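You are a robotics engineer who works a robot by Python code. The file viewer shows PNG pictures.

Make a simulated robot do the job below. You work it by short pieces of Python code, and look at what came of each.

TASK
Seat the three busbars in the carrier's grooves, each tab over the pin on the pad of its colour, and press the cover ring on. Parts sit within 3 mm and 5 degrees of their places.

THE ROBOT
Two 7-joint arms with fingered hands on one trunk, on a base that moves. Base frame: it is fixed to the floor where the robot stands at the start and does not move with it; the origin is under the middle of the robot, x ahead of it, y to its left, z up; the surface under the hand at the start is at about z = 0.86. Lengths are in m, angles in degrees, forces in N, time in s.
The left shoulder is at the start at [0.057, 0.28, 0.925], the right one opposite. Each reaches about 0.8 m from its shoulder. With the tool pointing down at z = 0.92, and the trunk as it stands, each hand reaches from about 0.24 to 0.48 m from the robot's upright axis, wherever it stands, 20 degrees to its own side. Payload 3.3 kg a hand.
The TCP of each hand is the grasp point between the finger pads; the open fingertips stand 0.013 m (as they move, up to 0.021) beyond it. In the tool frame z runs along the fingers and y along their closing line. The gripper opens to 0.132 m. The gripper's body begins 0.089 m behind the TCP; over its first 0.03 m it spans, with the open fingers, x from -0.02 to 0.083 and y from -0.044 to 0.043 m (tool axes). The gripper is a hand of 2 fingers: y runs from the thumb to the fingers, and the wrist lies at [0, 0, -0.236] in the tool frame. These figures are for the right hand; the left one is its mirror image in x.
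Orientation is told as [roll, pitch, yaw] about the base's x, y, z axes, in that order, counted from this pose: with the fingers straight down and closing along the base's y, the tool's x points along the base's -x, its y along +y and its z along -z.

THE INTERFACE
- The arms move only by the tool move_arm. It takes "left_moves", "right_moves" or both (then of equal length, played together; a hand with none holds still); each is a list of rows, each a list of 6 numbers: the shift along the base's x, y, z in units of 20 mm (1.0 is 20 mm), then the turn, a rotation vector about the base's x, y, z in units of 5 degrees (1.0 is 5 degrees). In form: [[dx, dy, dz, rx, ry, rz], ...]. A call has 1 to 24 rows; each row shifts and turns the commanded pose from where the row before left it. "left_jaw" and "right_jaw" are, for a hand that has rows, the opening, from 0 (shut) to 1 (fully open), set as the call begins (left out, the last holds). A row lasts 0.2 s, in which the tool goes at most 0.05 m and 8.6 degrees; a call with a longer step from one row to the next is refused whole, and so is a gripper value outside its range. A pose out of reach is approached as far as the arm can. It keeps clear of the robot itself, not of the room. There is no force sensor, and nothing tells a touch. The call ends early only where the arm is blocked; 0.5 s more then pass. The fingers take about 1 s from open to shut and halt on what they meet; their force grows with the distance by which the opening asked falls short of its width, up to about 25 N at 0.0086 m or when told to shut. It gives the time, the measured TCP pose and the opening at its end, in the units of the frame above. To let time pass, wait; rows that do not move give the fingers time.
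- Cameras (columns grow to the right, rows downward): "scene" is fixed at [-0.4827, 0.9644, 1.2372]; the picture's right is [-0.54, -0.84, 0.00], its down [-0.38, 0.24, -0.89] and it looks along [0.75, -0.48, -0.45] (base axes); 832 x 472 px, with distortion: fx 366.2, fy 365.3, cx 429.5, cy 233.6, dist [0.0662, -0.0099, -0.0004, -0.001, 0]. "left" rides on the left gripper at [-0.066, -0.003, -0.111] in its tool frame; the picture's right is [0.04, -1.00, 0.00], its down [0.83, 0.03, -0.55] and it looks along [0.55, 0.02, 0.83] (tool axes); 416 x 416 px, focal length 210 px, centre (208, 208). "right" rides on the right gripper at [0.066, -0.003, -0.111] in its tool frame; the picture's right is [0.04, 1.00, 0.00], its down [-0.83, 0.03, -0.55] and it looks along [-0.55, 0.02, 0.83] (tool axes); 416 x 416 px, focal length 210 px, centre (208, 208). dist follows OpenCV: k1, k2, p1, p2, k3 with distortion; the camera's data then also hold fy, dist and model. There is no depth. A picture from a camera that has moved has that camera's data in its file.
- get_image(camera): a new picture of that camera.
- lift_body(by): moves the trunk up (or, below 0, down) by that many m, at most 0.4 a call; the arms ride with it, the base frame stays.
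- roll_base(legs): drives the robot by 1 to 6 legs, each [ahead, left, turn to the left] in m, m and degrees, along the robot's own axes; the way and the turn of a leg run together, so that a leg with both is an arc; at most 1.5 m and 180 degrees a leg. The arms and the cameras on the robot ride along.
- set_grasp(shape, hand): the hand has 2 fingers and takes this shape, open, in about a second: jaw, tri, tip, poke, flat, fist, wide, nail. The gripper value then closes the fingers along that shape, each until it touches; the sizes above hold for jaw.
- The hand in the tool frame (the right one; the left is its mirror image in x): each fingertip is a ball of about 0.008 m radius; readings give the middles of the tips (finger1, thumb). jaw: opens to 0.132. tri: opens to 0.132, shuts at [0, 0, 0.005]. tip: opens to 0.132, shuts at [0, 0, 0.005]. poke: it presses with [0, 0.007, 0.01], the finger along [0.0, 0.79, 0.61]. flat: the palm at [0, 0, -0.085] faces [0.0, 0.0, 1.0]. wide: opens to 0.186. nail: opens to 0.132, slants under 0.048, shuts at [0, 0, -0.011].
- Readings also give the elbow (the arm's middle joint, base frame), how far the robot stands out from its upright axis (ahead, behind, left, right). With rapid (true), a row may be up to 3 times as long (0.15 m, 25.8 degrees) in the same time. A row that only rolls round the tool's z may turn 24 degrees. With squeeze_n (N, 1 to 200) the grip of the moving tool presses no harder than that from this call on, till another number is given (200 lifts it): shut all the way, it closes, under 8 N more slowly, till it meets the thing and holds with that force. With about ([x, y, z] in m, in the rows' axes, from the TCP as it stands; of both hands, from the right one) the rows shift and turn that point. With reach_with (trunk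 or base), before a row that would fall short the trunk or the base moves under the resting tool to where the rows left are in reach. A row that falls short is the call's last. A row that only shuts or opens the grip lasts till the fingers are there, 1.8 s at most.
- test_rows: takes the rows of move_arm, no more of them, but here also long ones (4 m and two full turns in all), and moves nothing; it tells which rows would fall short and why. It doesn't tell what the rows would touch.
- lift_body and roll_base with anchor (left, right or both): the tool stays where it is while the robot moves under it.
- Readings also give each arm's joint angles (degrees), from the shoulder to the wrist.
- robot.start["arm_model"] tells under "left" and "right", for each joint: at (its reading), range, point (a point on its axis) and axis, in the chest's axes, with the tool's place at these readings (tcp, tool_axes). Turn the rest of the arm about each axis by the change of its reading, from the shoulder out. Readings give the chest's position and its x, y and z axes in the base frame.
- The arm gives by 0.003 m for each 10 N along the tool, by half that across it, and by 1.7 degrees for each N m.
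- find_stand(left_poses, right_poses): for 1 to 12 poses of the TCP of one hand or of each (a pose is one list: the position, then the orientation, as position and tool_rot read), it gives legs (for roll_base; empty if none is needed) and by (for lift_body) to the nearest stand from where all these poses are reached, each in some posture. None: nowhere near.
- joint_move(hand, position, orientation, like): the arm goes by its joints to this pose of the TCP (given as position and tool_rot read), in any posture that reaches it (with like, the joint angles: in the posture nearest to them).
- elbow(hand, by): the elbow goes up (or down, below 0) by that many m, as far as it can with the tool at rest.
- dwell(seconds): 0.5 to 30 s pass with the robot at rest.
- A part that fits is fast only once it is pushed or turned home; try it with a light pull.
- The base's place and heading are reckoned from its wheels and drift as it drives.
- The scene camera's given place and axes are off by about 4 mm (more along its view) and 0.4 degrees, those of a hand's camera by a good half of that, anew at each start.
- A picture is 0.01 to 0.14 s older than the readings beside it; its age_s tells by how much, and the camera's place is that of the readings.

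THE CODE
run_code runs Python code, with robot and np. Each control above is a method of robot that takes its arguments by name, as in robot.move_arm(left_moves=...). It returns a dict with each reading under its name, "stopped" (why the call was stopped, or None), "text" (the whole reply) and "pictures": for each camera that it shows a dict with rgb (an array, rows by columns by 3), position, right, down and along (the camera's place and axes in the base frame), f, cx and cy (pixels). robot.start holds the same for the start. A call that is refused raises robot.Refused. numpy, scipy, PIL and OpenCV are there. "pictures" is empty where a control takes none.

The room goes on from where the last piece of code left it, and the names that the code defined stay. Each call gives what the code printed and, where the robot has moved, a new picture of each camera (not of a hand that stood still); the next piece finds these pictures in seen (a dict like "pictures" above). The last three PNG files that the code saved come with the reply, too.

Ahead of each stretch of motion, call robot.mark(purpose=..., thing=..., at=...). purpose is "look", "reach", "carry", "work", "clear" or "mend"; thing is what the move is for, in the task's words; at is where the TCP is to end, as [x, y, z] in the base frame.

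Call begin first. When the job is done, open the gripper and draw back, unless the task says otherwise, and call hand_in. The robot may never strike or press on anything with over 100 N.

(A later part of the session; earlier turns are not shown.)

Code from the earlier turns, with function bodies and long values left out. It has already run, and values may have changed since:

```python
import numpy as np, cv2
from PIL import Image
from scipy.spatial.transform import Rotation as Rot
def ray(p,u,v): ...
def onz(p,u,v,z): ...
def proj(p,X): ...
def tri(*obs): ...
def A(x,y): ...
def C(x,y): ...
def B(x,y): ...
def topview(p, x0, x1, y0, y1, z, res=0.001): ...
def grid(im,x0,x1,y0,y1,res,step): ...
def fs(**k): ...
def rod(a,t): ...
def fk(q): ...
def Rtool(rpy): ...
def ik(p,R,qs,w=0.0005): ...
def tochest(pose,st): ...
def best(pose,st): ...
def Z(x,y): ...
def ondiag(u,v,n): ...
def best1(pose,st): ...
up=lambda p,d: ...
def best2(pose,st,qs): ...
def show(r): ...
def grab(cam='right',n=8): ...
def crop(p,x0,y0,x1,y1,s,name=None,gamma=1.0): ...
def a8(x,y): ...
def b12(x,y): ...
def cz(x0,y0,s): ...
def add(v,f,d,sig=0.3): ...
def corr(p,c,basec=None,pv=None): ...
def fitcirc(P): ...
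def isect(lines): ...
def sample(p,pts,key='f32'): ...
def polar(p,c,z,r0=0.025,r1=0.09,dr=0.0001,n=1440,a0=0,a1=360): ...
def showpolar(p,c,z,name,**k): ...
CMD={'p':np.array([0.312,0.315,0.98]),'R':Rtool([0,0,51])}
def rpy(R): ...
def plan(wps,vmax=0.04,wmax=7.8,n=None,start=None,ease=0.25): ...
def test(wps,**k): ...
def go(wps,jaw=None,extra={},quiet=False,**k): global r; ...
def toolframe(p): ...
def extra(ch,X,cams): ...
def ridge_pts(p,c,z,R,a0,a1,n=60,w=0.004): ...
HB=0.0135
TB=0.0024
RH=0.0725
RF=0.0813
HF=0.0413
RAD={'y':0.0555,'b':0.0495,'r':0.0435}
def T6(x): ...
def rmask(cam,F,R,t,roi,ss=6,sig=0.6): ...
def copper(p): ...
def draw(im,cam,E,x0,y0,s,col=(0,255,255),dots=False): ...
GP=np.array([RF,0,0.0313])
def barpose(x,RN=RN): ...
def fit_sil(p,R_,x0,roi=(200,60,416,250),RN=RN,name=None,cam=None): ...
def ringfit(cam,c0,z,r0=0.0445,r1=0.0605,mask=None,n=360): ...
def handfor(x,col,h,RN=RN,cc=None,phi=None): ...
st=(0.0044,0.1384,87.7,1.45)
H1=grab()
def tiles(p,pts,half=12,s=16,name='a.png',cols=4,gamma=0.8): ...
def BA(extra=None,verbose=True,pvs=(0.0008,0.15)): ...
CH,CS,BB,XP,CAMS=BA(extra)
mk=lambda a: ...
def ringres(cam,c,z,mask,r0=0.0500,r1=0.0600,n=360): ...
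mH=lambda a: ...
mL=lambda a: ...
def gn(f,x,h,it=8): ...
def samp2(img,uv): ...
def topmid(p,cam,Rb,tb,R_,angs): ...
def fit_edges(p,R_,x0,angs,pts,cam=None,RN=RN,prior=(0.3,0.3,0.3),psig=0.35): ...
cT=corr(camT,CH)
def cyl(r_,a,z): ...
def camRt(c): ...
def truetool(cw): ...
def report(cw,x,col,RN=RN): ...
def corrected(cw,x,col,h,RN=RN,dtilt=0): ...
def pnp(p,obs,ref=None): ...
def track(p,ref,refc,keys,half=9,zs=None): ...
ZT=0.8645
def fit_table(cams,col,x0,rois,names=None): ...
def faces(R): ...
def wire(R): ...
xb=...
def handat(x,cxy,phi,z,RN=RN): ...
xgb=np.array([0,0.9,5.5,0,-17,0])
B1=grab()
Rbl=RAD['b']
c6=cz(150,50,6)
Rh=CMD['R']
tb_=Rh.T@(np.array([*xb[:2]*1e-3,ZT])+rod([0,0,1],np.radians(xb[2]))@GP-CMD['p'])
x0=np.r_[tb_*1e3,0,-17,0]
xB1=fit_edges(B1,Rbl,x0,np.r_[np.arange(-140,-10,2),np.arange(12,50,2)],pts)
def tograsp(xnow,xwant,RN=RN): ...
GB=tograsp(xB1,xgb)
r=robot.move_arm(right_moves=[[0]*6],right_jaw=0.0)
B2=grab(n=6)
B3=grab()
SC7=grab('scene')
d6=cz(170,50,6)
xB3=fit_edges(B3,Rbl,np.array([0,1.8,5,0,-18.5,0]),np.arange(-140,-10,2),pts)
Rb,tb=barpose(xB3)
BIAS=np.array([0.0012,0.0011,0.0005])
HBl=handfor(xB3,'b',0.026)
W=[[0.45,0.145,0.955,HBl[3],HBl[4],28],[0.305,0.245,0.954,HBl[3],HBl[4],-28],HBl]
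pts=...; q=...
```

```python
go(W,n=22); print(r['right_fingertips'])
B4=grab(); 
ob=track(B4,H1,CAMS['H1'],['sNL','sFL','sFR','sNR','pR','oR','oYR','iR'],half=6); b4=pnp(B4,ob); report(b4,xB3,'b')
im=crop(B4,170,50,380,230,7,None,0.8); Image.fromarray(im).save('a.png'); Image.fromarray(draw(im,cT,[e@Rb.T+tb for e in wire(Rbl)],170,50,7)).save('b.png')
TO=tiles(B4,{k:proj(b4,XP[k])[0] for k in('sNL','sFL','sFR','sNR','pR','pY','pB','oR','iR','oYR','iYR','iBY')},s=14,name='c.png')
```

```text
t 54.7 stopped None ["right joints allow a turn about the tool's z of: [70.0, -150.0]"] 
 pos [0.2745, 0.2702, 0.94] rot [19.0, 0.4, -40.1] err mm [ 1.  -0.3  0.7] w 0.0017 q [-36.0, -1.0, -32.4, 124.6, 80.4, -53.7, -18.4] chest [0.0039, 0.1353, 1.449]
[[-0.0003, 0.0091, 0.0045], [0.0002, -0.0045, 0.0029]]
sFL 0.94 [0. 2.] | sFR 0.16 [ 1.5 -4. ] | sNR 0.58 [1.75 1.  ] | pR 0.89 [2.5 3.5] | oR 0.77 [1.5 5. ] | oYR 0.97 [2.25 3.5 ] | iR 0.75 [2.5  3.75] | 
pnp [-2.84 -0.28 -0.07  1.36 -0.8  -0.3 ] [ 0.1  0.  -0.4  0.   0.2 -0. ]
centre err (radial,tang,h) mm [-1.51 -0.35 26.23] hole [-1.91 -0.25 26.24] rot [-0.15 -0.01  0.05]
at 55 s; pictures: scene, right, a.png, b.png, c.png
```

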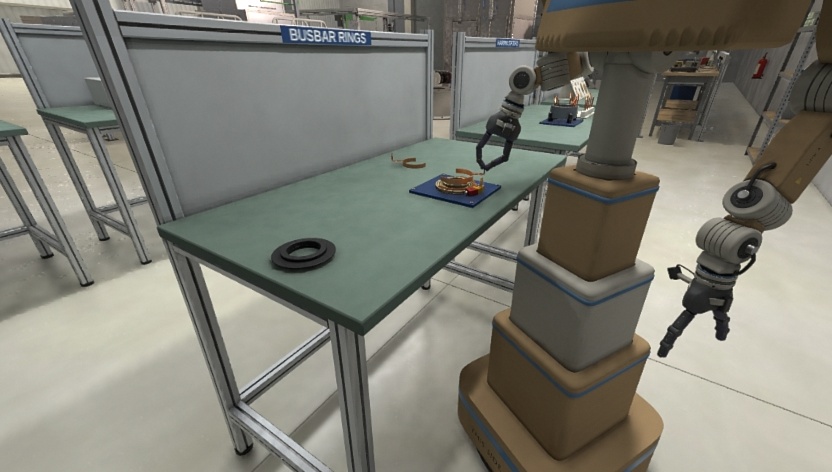

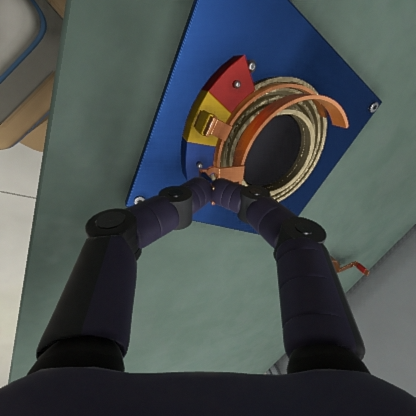

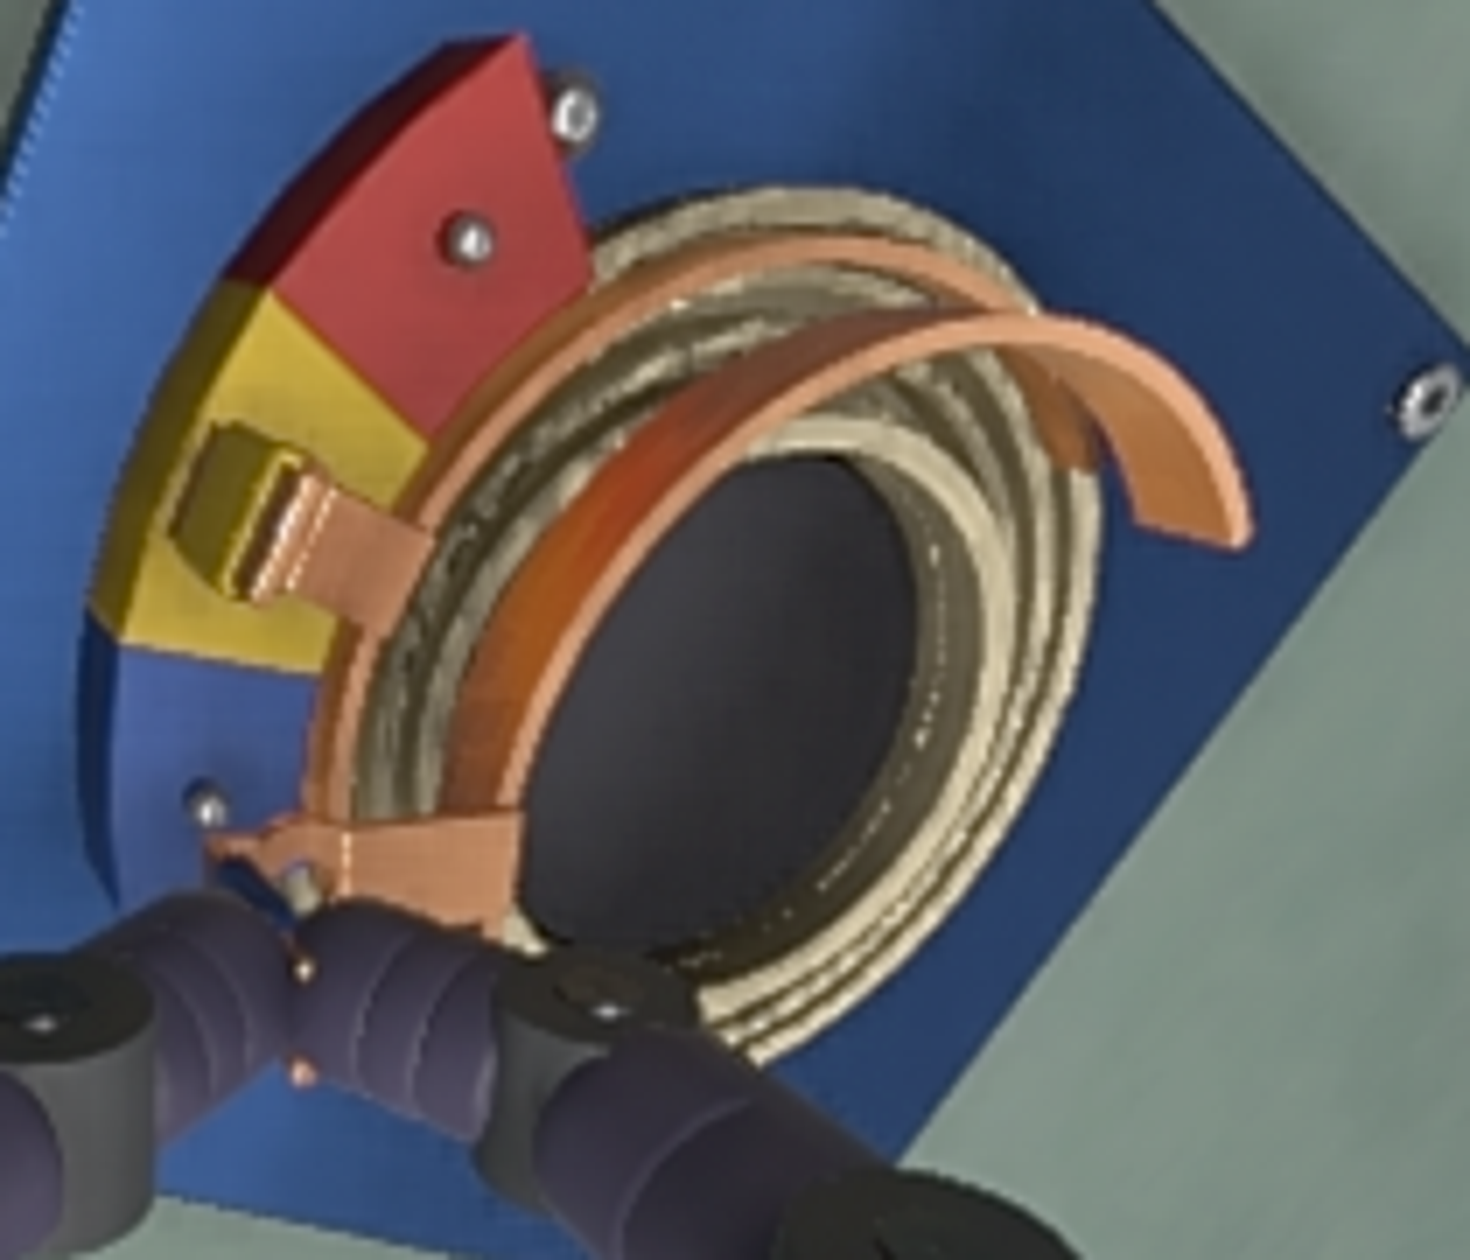

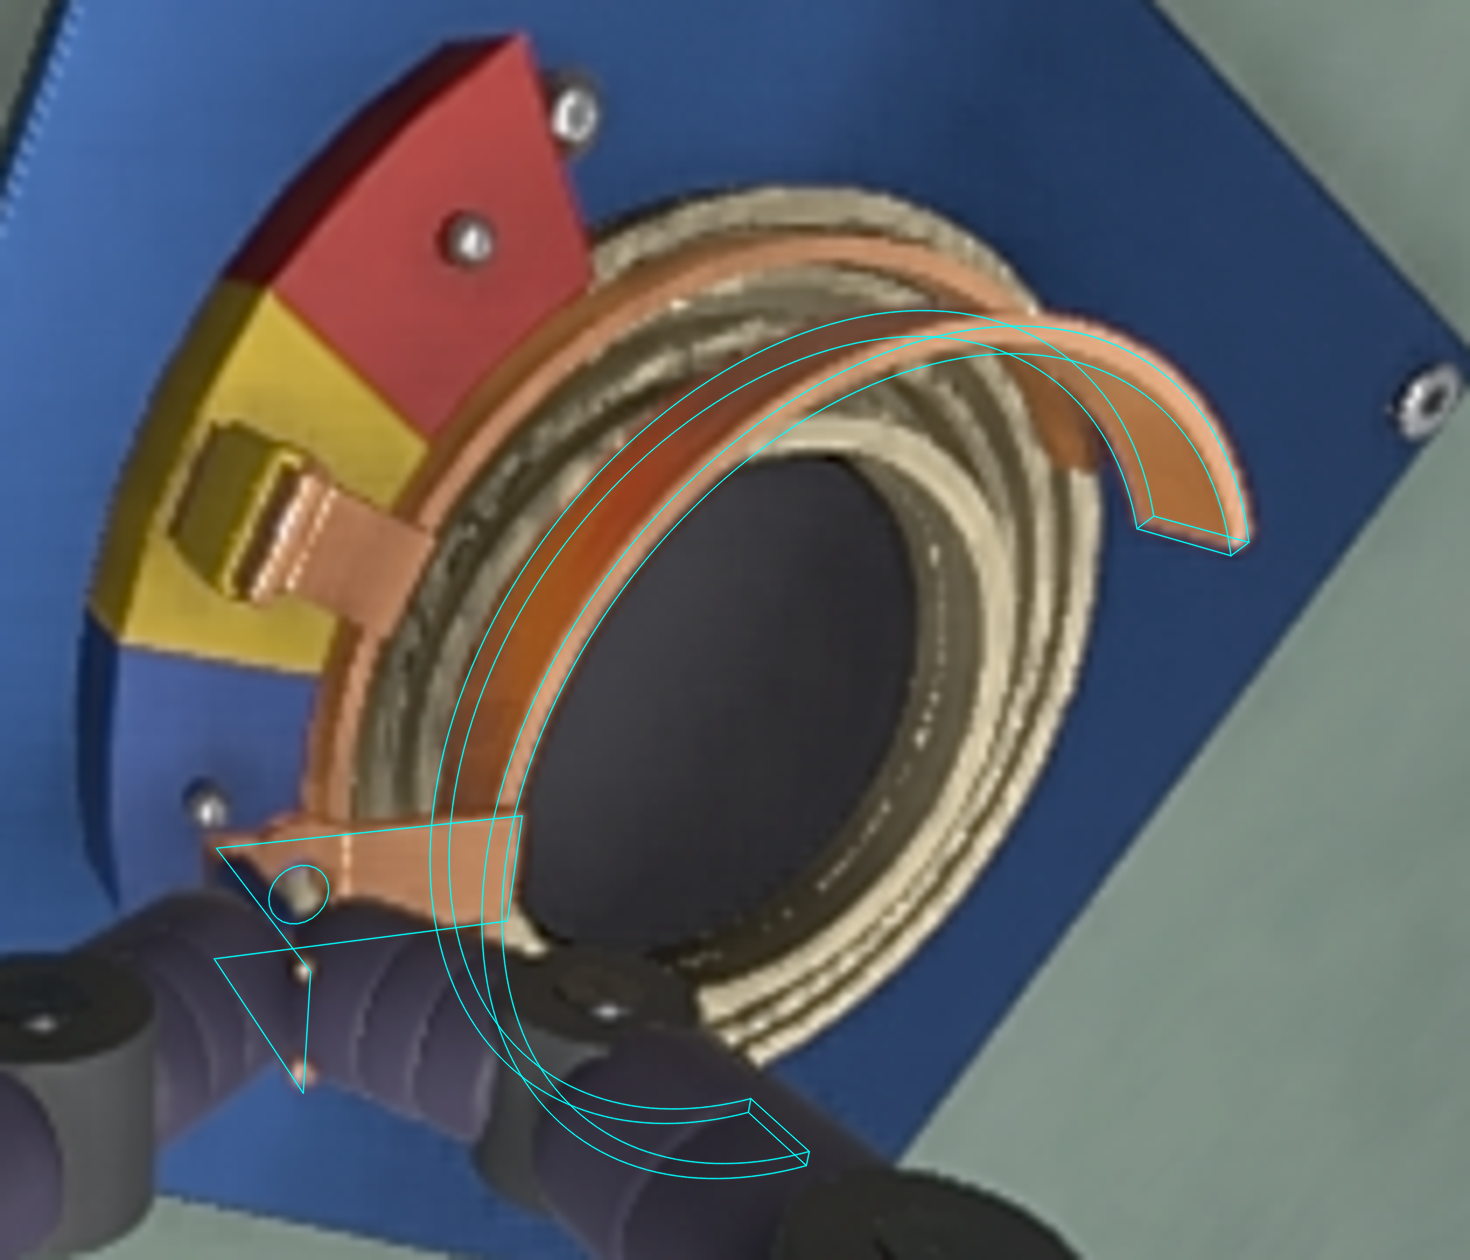

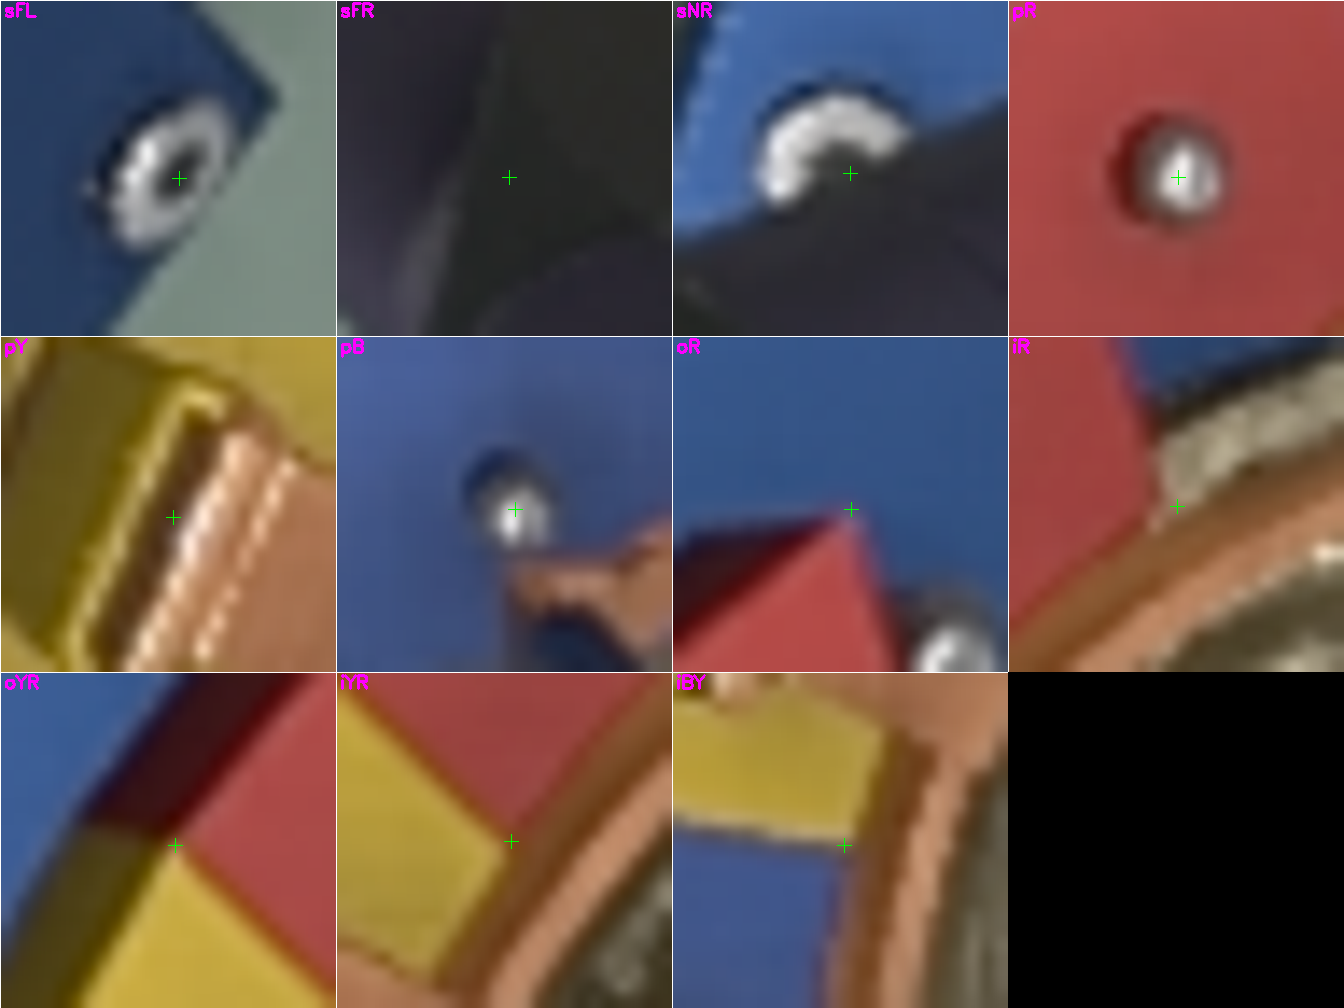

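```python
f7=cz(170,50,7)
ob={k:TO[k](*xy) for k,xy in dict(sFL=(181,176),sNR=(840,172),pR=(1182,175),pB=(517,515),oR=(853,505),oYR=(174,841),iYR=(512,848),iBY=(850,845)).items()}
ob['oBY']=f7(121,640)
b4=pnp(B4,ob)
Image.fromarray(np.hstack([crop(B3,190,155,255,215,11,None,0.7),crop(B4,190,155,255,215,11,None,0.7)])).save('a.png')
pts=[(cyl(Rbl,-145,HB),f7(1242,544)),(cyl(Rbl-TB/2,-145,0),f7(1136,524)),(np.array([Rbl-TB/2,-0.006,HB+0.002]),f7(525,811)),(np.array([RF,0.006,HF]),f7(302,1083)),(np.array([RH,0,HB+0.002]),f7(301,889))]
xB4=fit_edges(B4,Rbl,xB3,np.arange(-140,-10,2),pts,prior=(0.1,0.3,0.1)); print(xB4); report(b4,xB4,'b')
SC8=grab('scene'); scC=corr(SC8,CS)
pt,Rt=truetool(b4); Rb,tb=barpose(xB4)
im=crop(SC8,420,150,500,205,16,None); Image.fromarray(im.copy()).save('c.png'); Image.fromarray(draw(im,scC,[(e@Rb.T+tb)@Rt.T+pt for e in wire(Rbl)],420,150,16)).save('b.png')
```

```text
pnp [-2.77 -0.37 -0.47  1.54 -1.38  0.13] [ 0.1  0.1  0.6  0.1 -0.1 -0.1 -0.1 -0.4  0.1  0.   0.2  0.1  0.  -0.6 -0.4 -0.1 -0.1  0.6]
n 61 thick 0.0024999999999999996 rms px 0.116220038457462 pts [ 0.1 -0.2  0.3  0.1 -0.  -0.3  0.5  0.3 -0.2 -0.1] sd [0.45 0.15 0.82 0.46 0.27 0.27]
[  1.2146   2.4284   4.6418   1.3031 -19.3211  -0.2417]
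centre err (radial,tang,h) mm [-0.96 -1.03 26.93] hole [-1.43 -1.52 27.27] rot [ 0.76 -0.26 -0.25]
at 55 s; pictures: a.png, c.png, b.png
```

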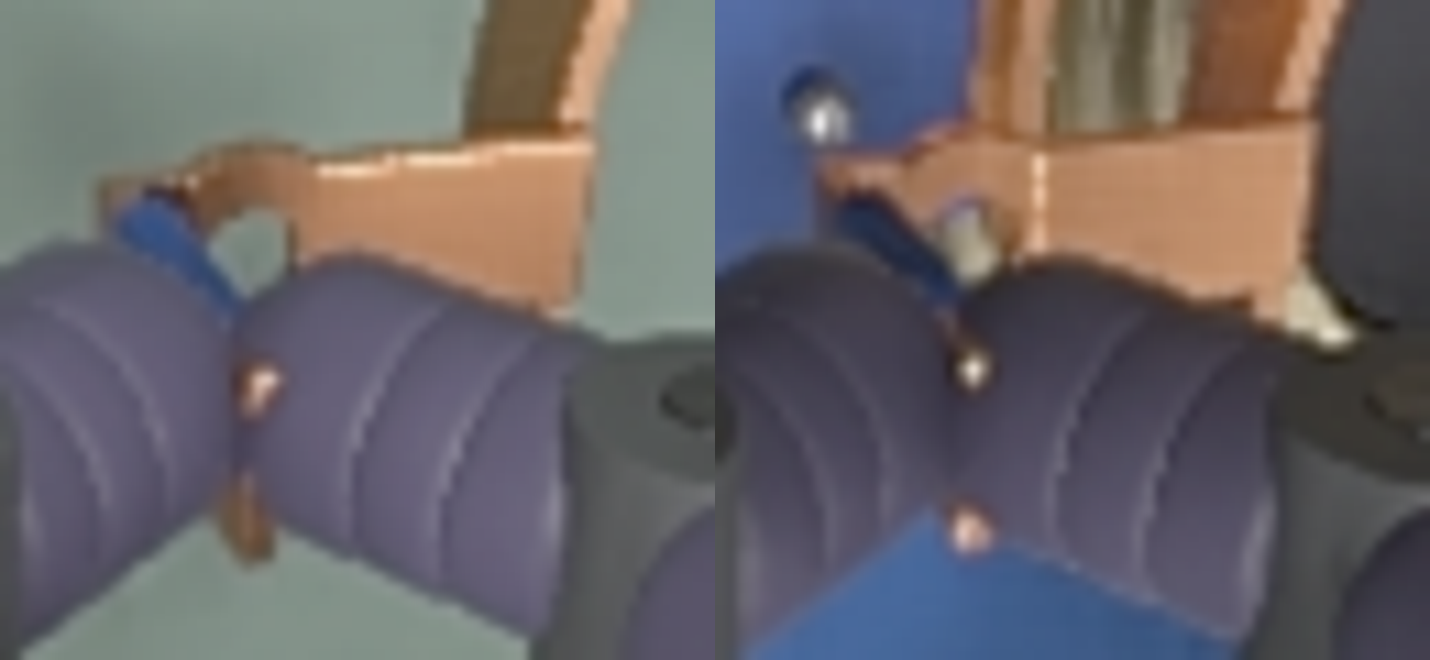

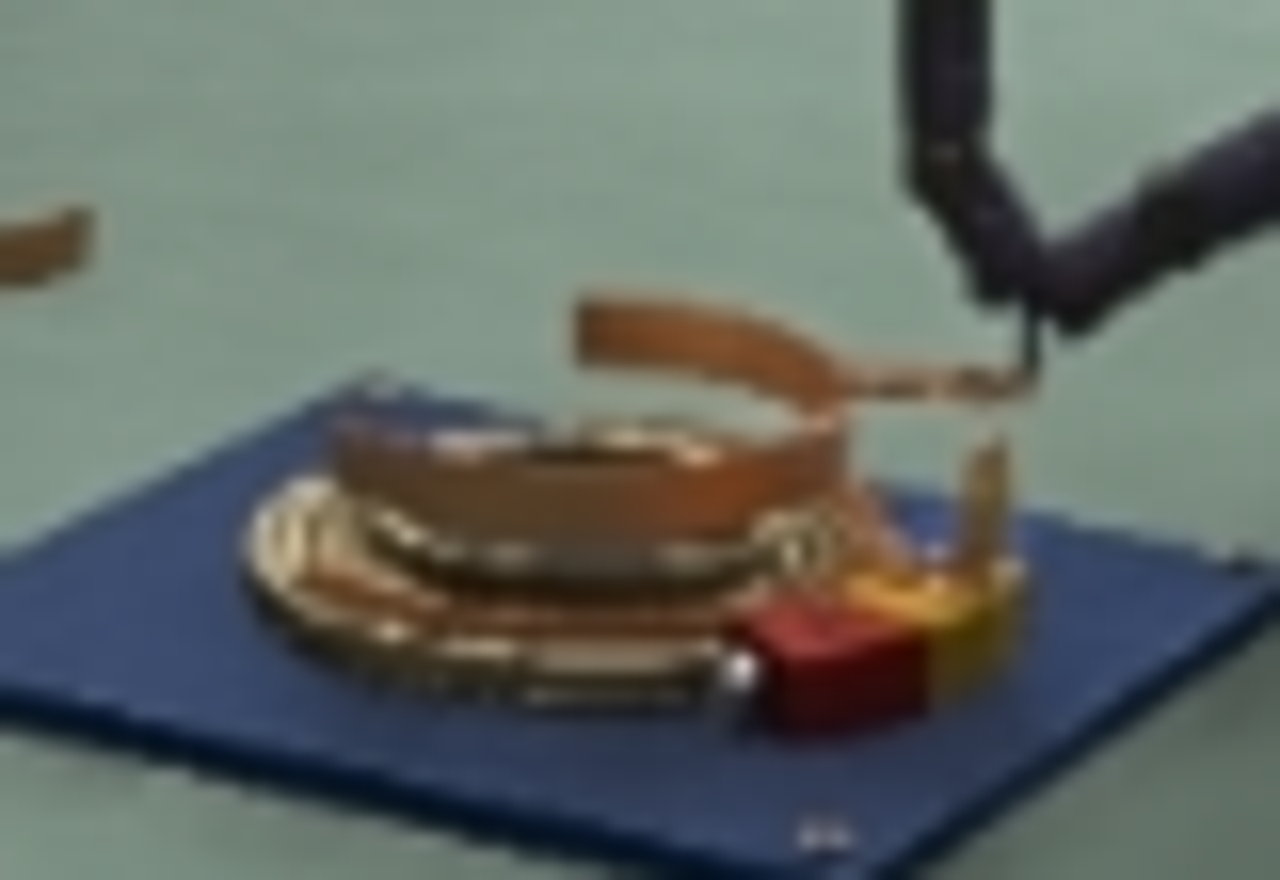

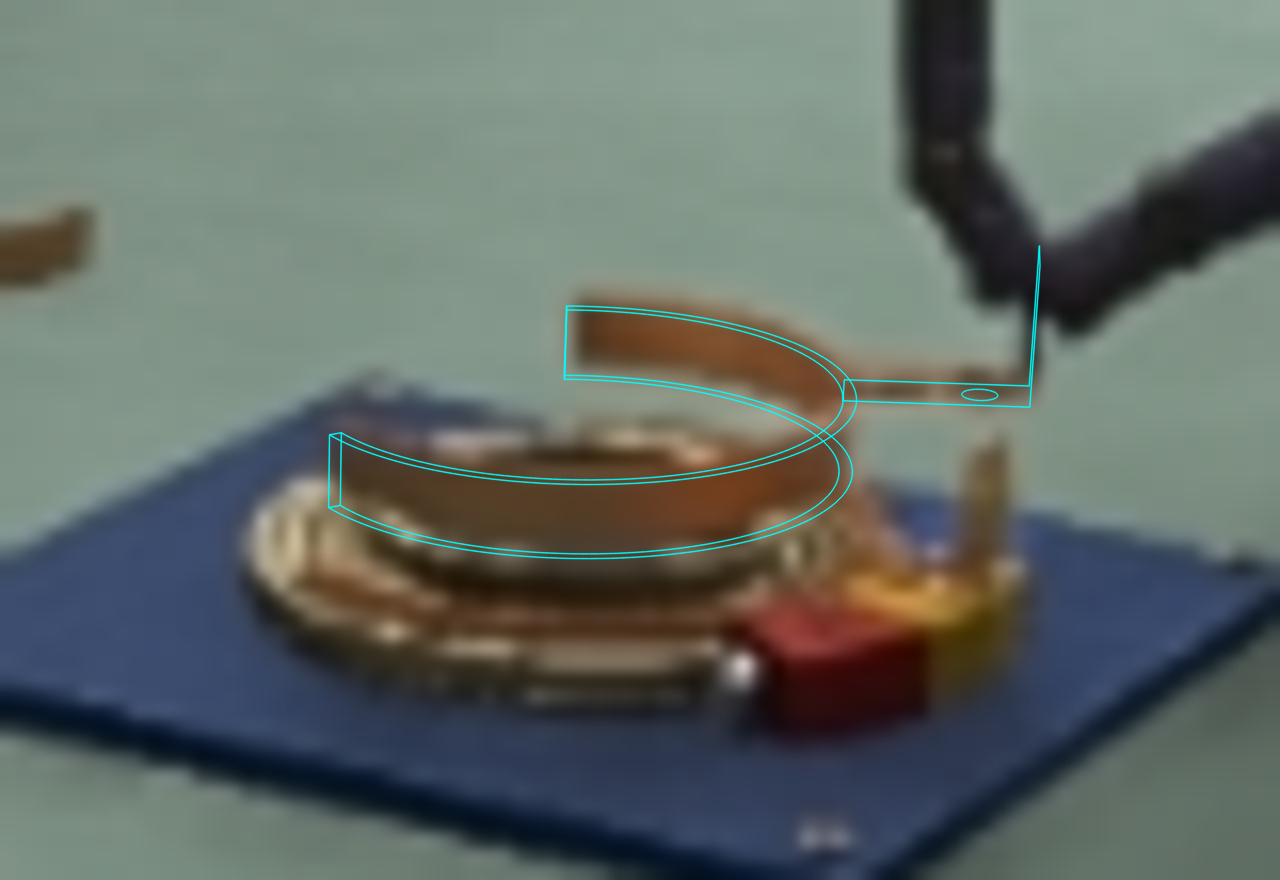

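```python
xB4m=xB4+np.array([-0.25,0,0.5,-0.25,0.1,0.05])
T=corrected(b4,xB4m,'b',0.0125); print(np.round(T,4))
go([T],vmax=0.007)
B5=grab()
ob=track(B5,B4,b4,['sFL','sNR','pR','oR','oYR','oBY','iBY','iYR'],half=6); b5=pnp(B5,ob); report(b5,xB4m,'b')
Rb,tb=barpose(xB4m)
im=crop(B5,170,50,380,230,7,None,0.8); Image.fromarray(im).save('a.png'); Image.fromarray(draw(im,cT,[e@Rb.T+tb for e in wire(Rbl)],170,50,7)).save('b.png')
```

```text
[  0.2739   0.2685   0.925   19.2076   0.8579 -40.0105]
t 55.8 stopped None ["right joints allow a turn about the tool's z of: [60.0, -170.0]"] 
 pos [0.2749, 0.2685, 0.9236] rot [19.4, 0.9, -40.2] err mm [ 1.   0.  -1.4] w 0.0017 q [-38.6, 0.4, -30.5, 121.1, 69.4, -52.7, -6.9] chest [0.0034, 0.1345, 1.4518]
sFL 0.94 [2.75 0.75] | sNR 0.73 [-2.5  -4.25] | pR 0.95 [4.25 1.  ] | oR 0.99 [4.25 1.25] | oYR 0.99 [4.   1.25] | oBY 0.99 [3.75 1.25] | iBY 0.96 [3.75 1.  ] | iYR 0.92 [4. 1.] | 
pnp [-1.71 -1.52 -1.31  0.89  1.23 -0.38] [ 0.  -0.  -0.1  0.2  0.1 -0.1  0.2 -0.1  0.1 -0.1 -0.1  0.1 -0.2  0.1]
centre err (radial,tang,h) mm [ 0.72  2.21 11.66] hole [ 0.34  1.74 11.53] rot [ 0.09  0.1  -0.35]
at 56 s; pictures: scene, right, a.png, b.png
```

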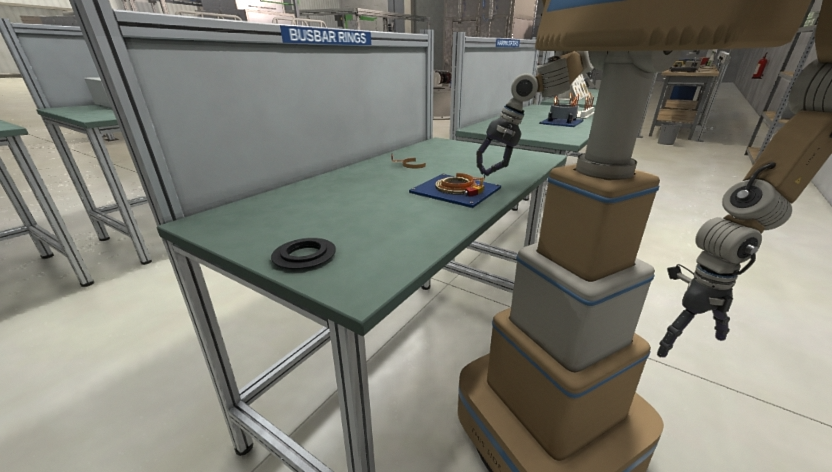

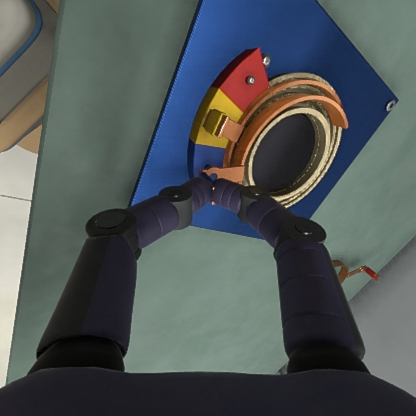

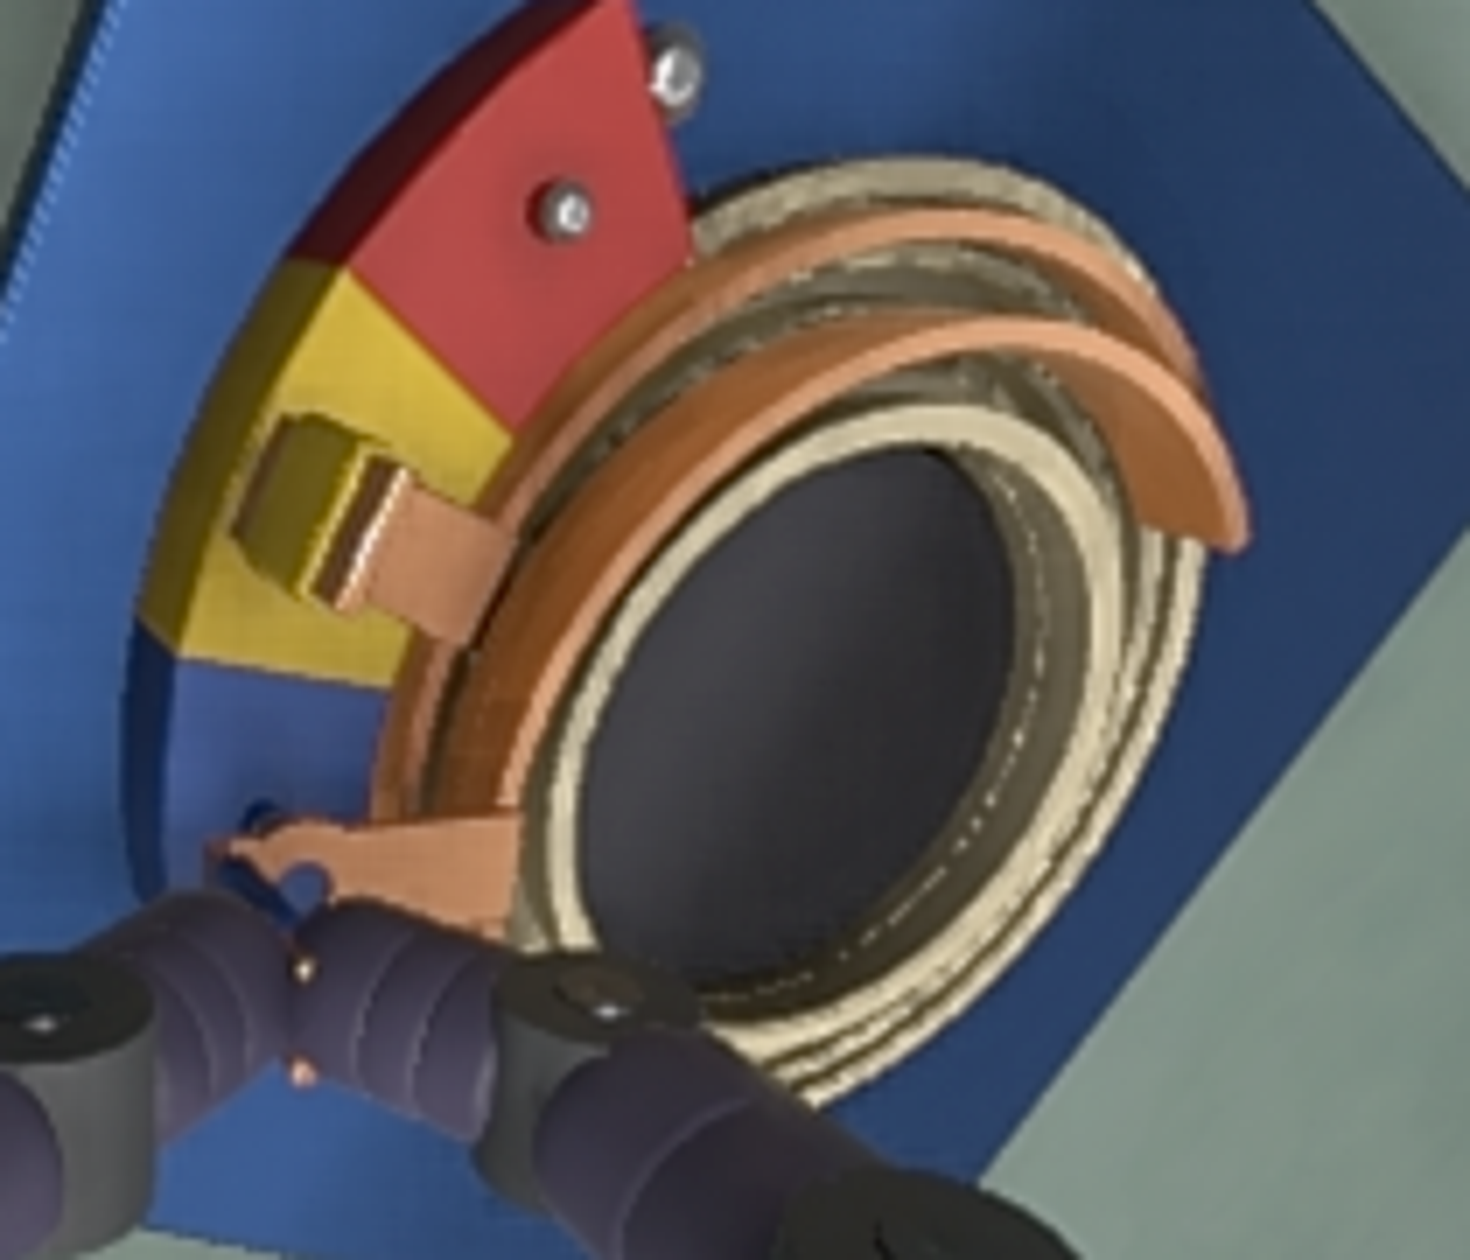

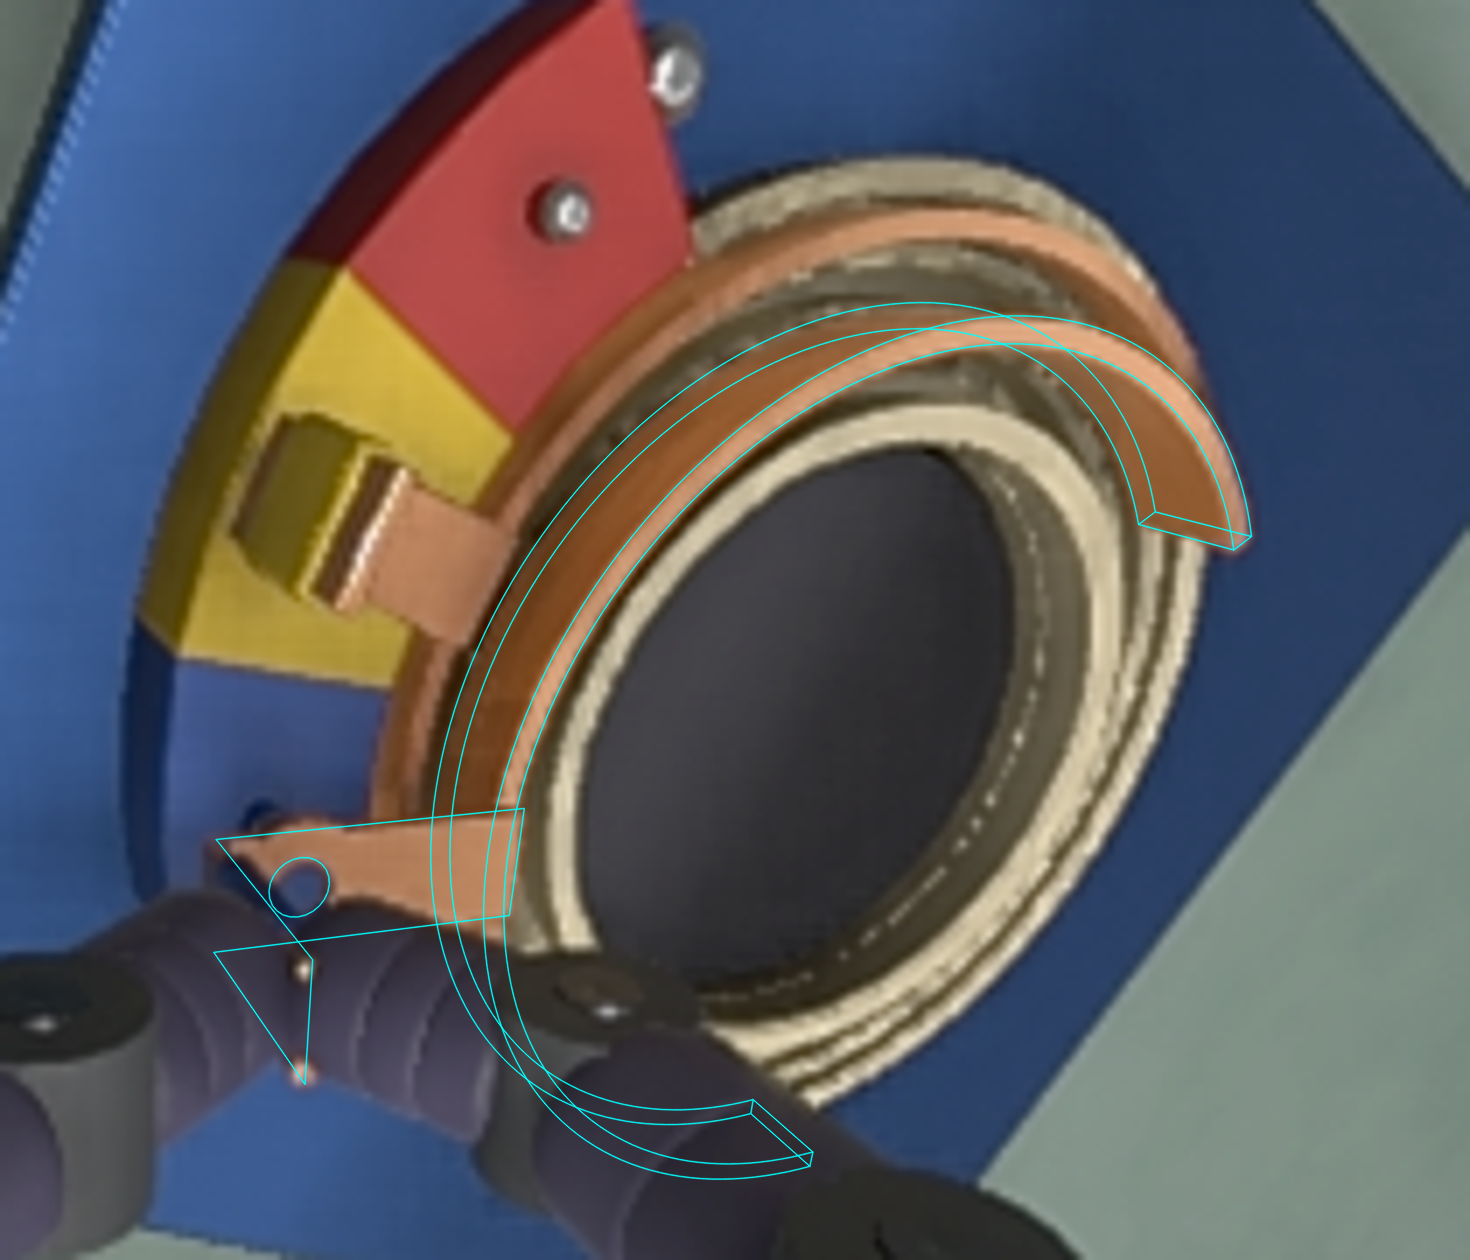

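```python
pts=[(cyl(Rbl,-145,HB),f7(1240,547)),(cyl(Rbl-TB/2,-145,0),f7(1136,526)),(np.array([Rbl-TB/2,-0.006,HB+0.002]),f7(522,813)),(np.array([RF,0.006,HF]),f7(302,1083)),(np.array([RH,0,HB+0.002]),f7(301,890))]
xB5=fit_edges(B5,Rbl,xB4m,np.r_[np.arange(-140,-120,2),np.arange(-100,-10,2)],pts,prior=(0.3,0.3,1.0)); print(xB5); report(b5,xB5,'b')
T=corrected(b5,xB5,'b',0.0098); print(np.round(T,4))
go([T],n=2)
B6=grab()
ob=track(B6,B4,b4,['sFL','pR','oR','oYR','oBY','iBY','iYR'],half=6); b6=pnp(B6,ob); report(b6,xB5,'b')
Rb,tb=barpose(xB5)
im=crop(B6,170,50,380,230,7,None,0.8); Image.fromarray(draw(im,cT,[e@Rb.T+tb for e in wire(Rbl)],170,50,7)).save('b.png')
```

```text
n 55 thick 0.0025000000000000005 rms px 0.11663536287307487 pts [ 0.1 -0.2  0.1  0.1  0.3 -0.4  0.4  0.4 -0.3 -0.1] sd [0.38 0.15 0.66 0.49 0.24 0.25]
[  0.8244   2.4139   5.1573   1.1481 -19.2449  -0.25  ]
centre err (radial,tang,h) mm [ 0.74  2.47 11.6 ] hole [ 0.36  1.91 11.5 ] rot [ 0.17  0.08 -0.41]
[  0.273    0.2702   0.9233  19.1316   1.0239 -39.6042]
t 56.4 stopped None ["right joints allow a turn about the tool's z of: [60.0, -170.0]"] 
 pos [0.2733, 0.27, 0.922] rot [19.3, 0.9, -39.7] err mm [ 0.3 -0.2 -1.3] w 0.0017 q [-38.1, 0.4, -30.5, 120.5, 68.9, -52.9, -6.7] chest [0.0033, 0.1346, 1.4518]
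sFL 0.95 [0.   2.25] | pR 0.96 [1.75 3.75] | oR 0.99 [1.5  4.25] | oYR 0.99 [2.   3.75] | oBY 0.99 [2. 3.] | iBY 0.94 [1.75 2.75] | iYR 0.9 [1.5  3.25] | 
pnp [-2.31  0.03 -0.39  1.75  0.38 -0.03] [ 0.  -0.  -0.1  0.   0.1  0.  -0.   0.   0.  -0.  -0.1 -0.   0.1 -0. ]
centre err (radial,tang,h) mm [-0.05 -1.02 10.71] hole [-0.44 -0.82 10.63] rot [0.18 0.07 0.19]
at 56 s; pictures: scene, b.png
```

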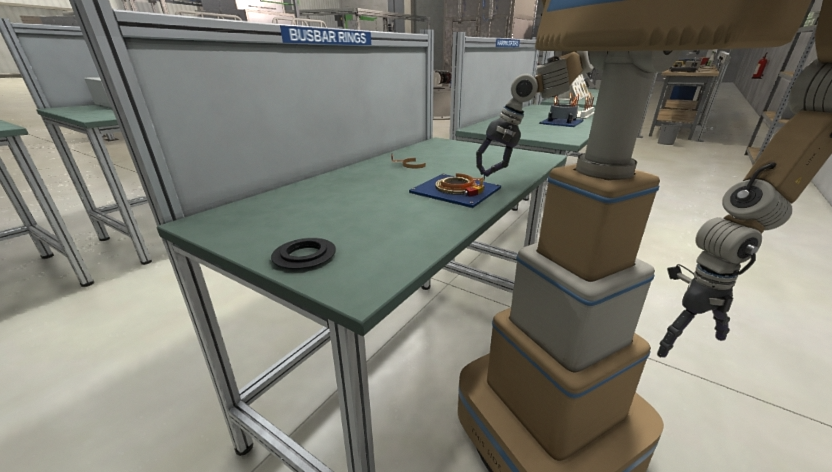

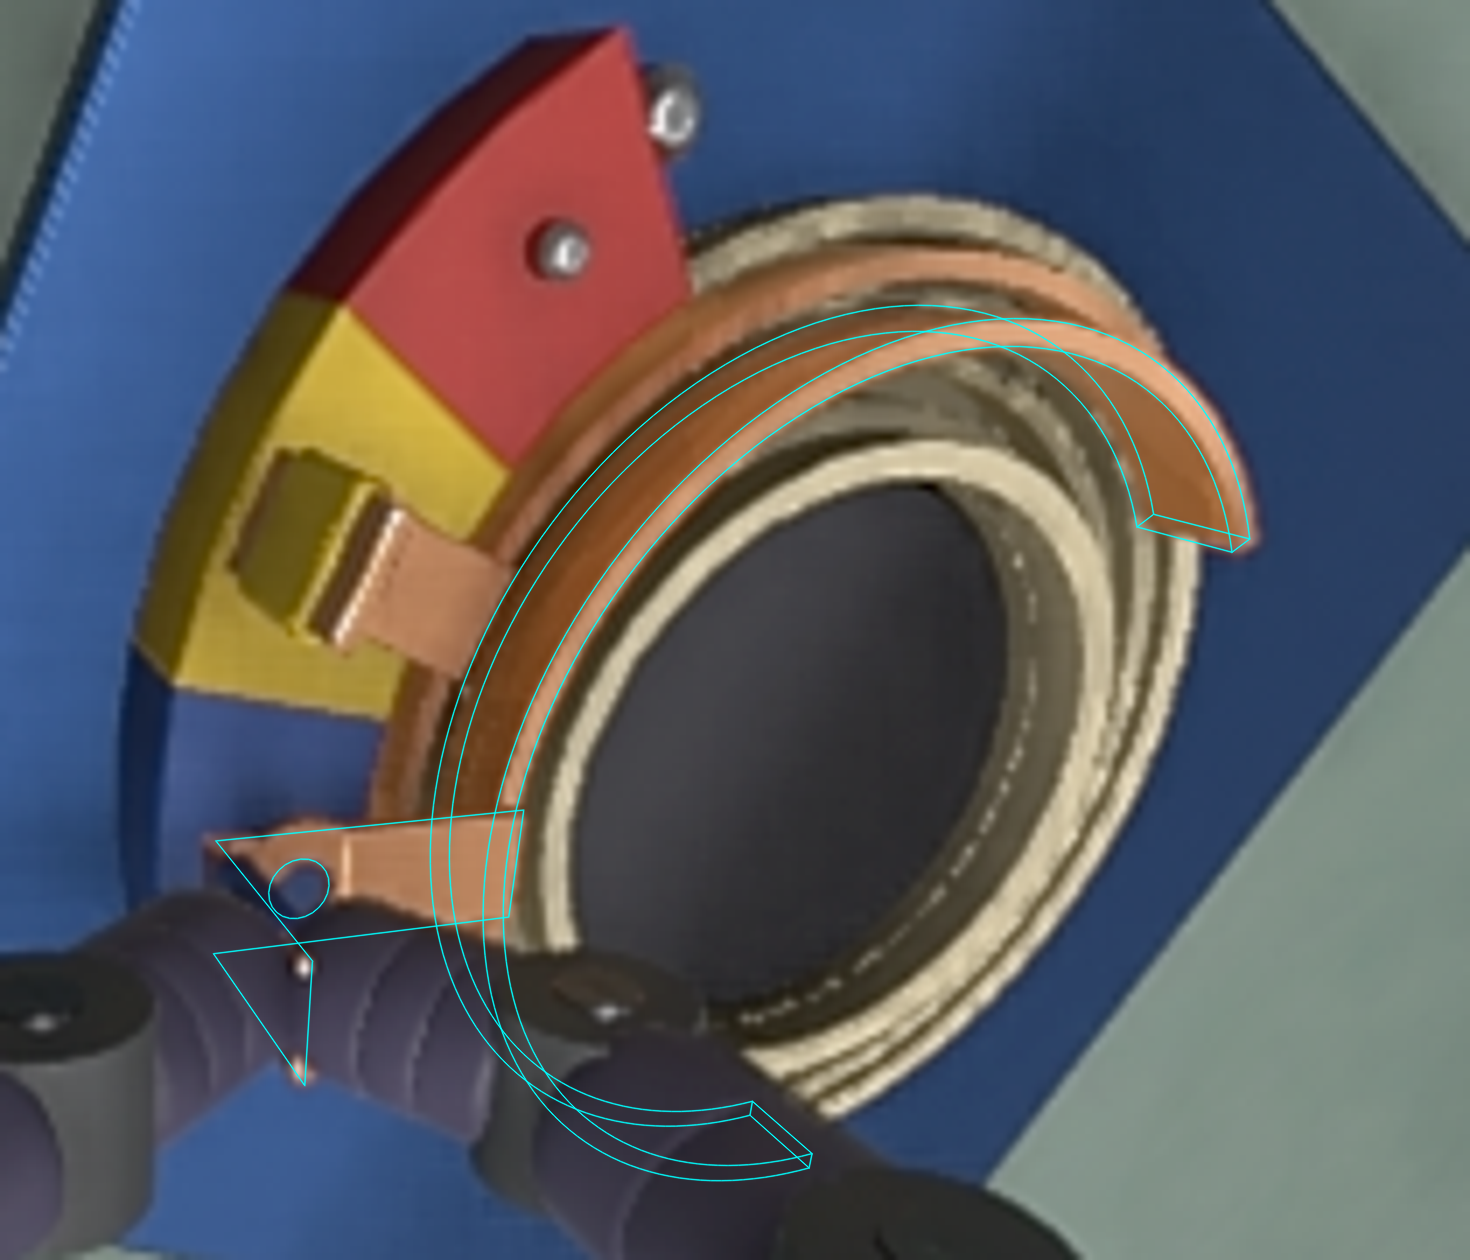

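```python
T=np.array(corrected(b6,xB5,'b',0.0003)); cur=np.array([*CMD['p'],*rpy(CMD['R'])])
T[:2]=cur[:2]+0.75*(T[:2]-cur[:2]); T[3:]=cur[3:]+0.5*(T[3:]-cur[3:]); T[2]=T[2]+0.0005; print(np.round(T,4))
T1=T.copy(); T1[2]=cur[2]-0.001
go([T1,T],vmax=0.003)
B7=grab()
ob=track(B7,B4,b4,['sFL','pR','oR','oYR','oBY','iBY','iYR'],half=6); b7=pnp(B7,ob); report(b7,xB5,'b'); print(r['right_fingertips'])
im=crop(B7,170,50,380,230,7,None,0.8); Image.fromarray(im).save('a.png'); Image.fromarray(draw(im,cT,[e@Rb.T+tb for e in wire(Rbl)],170,50,7)).save('b.png')
SC9=grab('scene'); crop(SC9,420,155,510,205,15,'c.png');
```

```text
[  0.2735   0.2698   0.9134  19.0977   1.1158 -39.7018]
t 57.5 stopped None ["right joints allow a turn about the tool's z of: [50.0, -180.0]"] 
 pos [0.2727, 0.2666, 0.915] rot [19.1, 1.2, -39.6] err mm [-0.8 -3.2  1.6] w 0.0019 q [-38.7, 2.0, -30.3, 119.0, 64.7, -53.0, -1.2] chest [0.0016, 0.1346, 1.4503]
sFL 0.91 [-0.5  2. ] | pR 0.94 [-0.25  2.75] | oR 0.99 [-0.25  2.75] | oYR 0.99 [-0.5   2.75] | oBY 0.98 [-0.5  2.5] | iBY 0.91 [-0.25  2.5 ] | iYR 0.86 [-0.25  2.5 ] | 
pnp [-0.65  1.03 -1.14  1.59 -0.37  1.47] [ 0.  -0.  -0.  -0.  -0.   0.   0.1 -0.   0.1  0.1 -0.1 -0.1 -0.1  0. ]
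centre err (radial,tang,h) mm [ 2.5  -0.72  3.03] hole [ 2.1  -0.31  3.03] rot [-0.35 -0.    0.26]
[[0.0, 0.0081, 0.0033], [0.0001, -0.0047, 0.0038]]
at 58 s; pictures: scene, right, a.png, b.png, c.png
```

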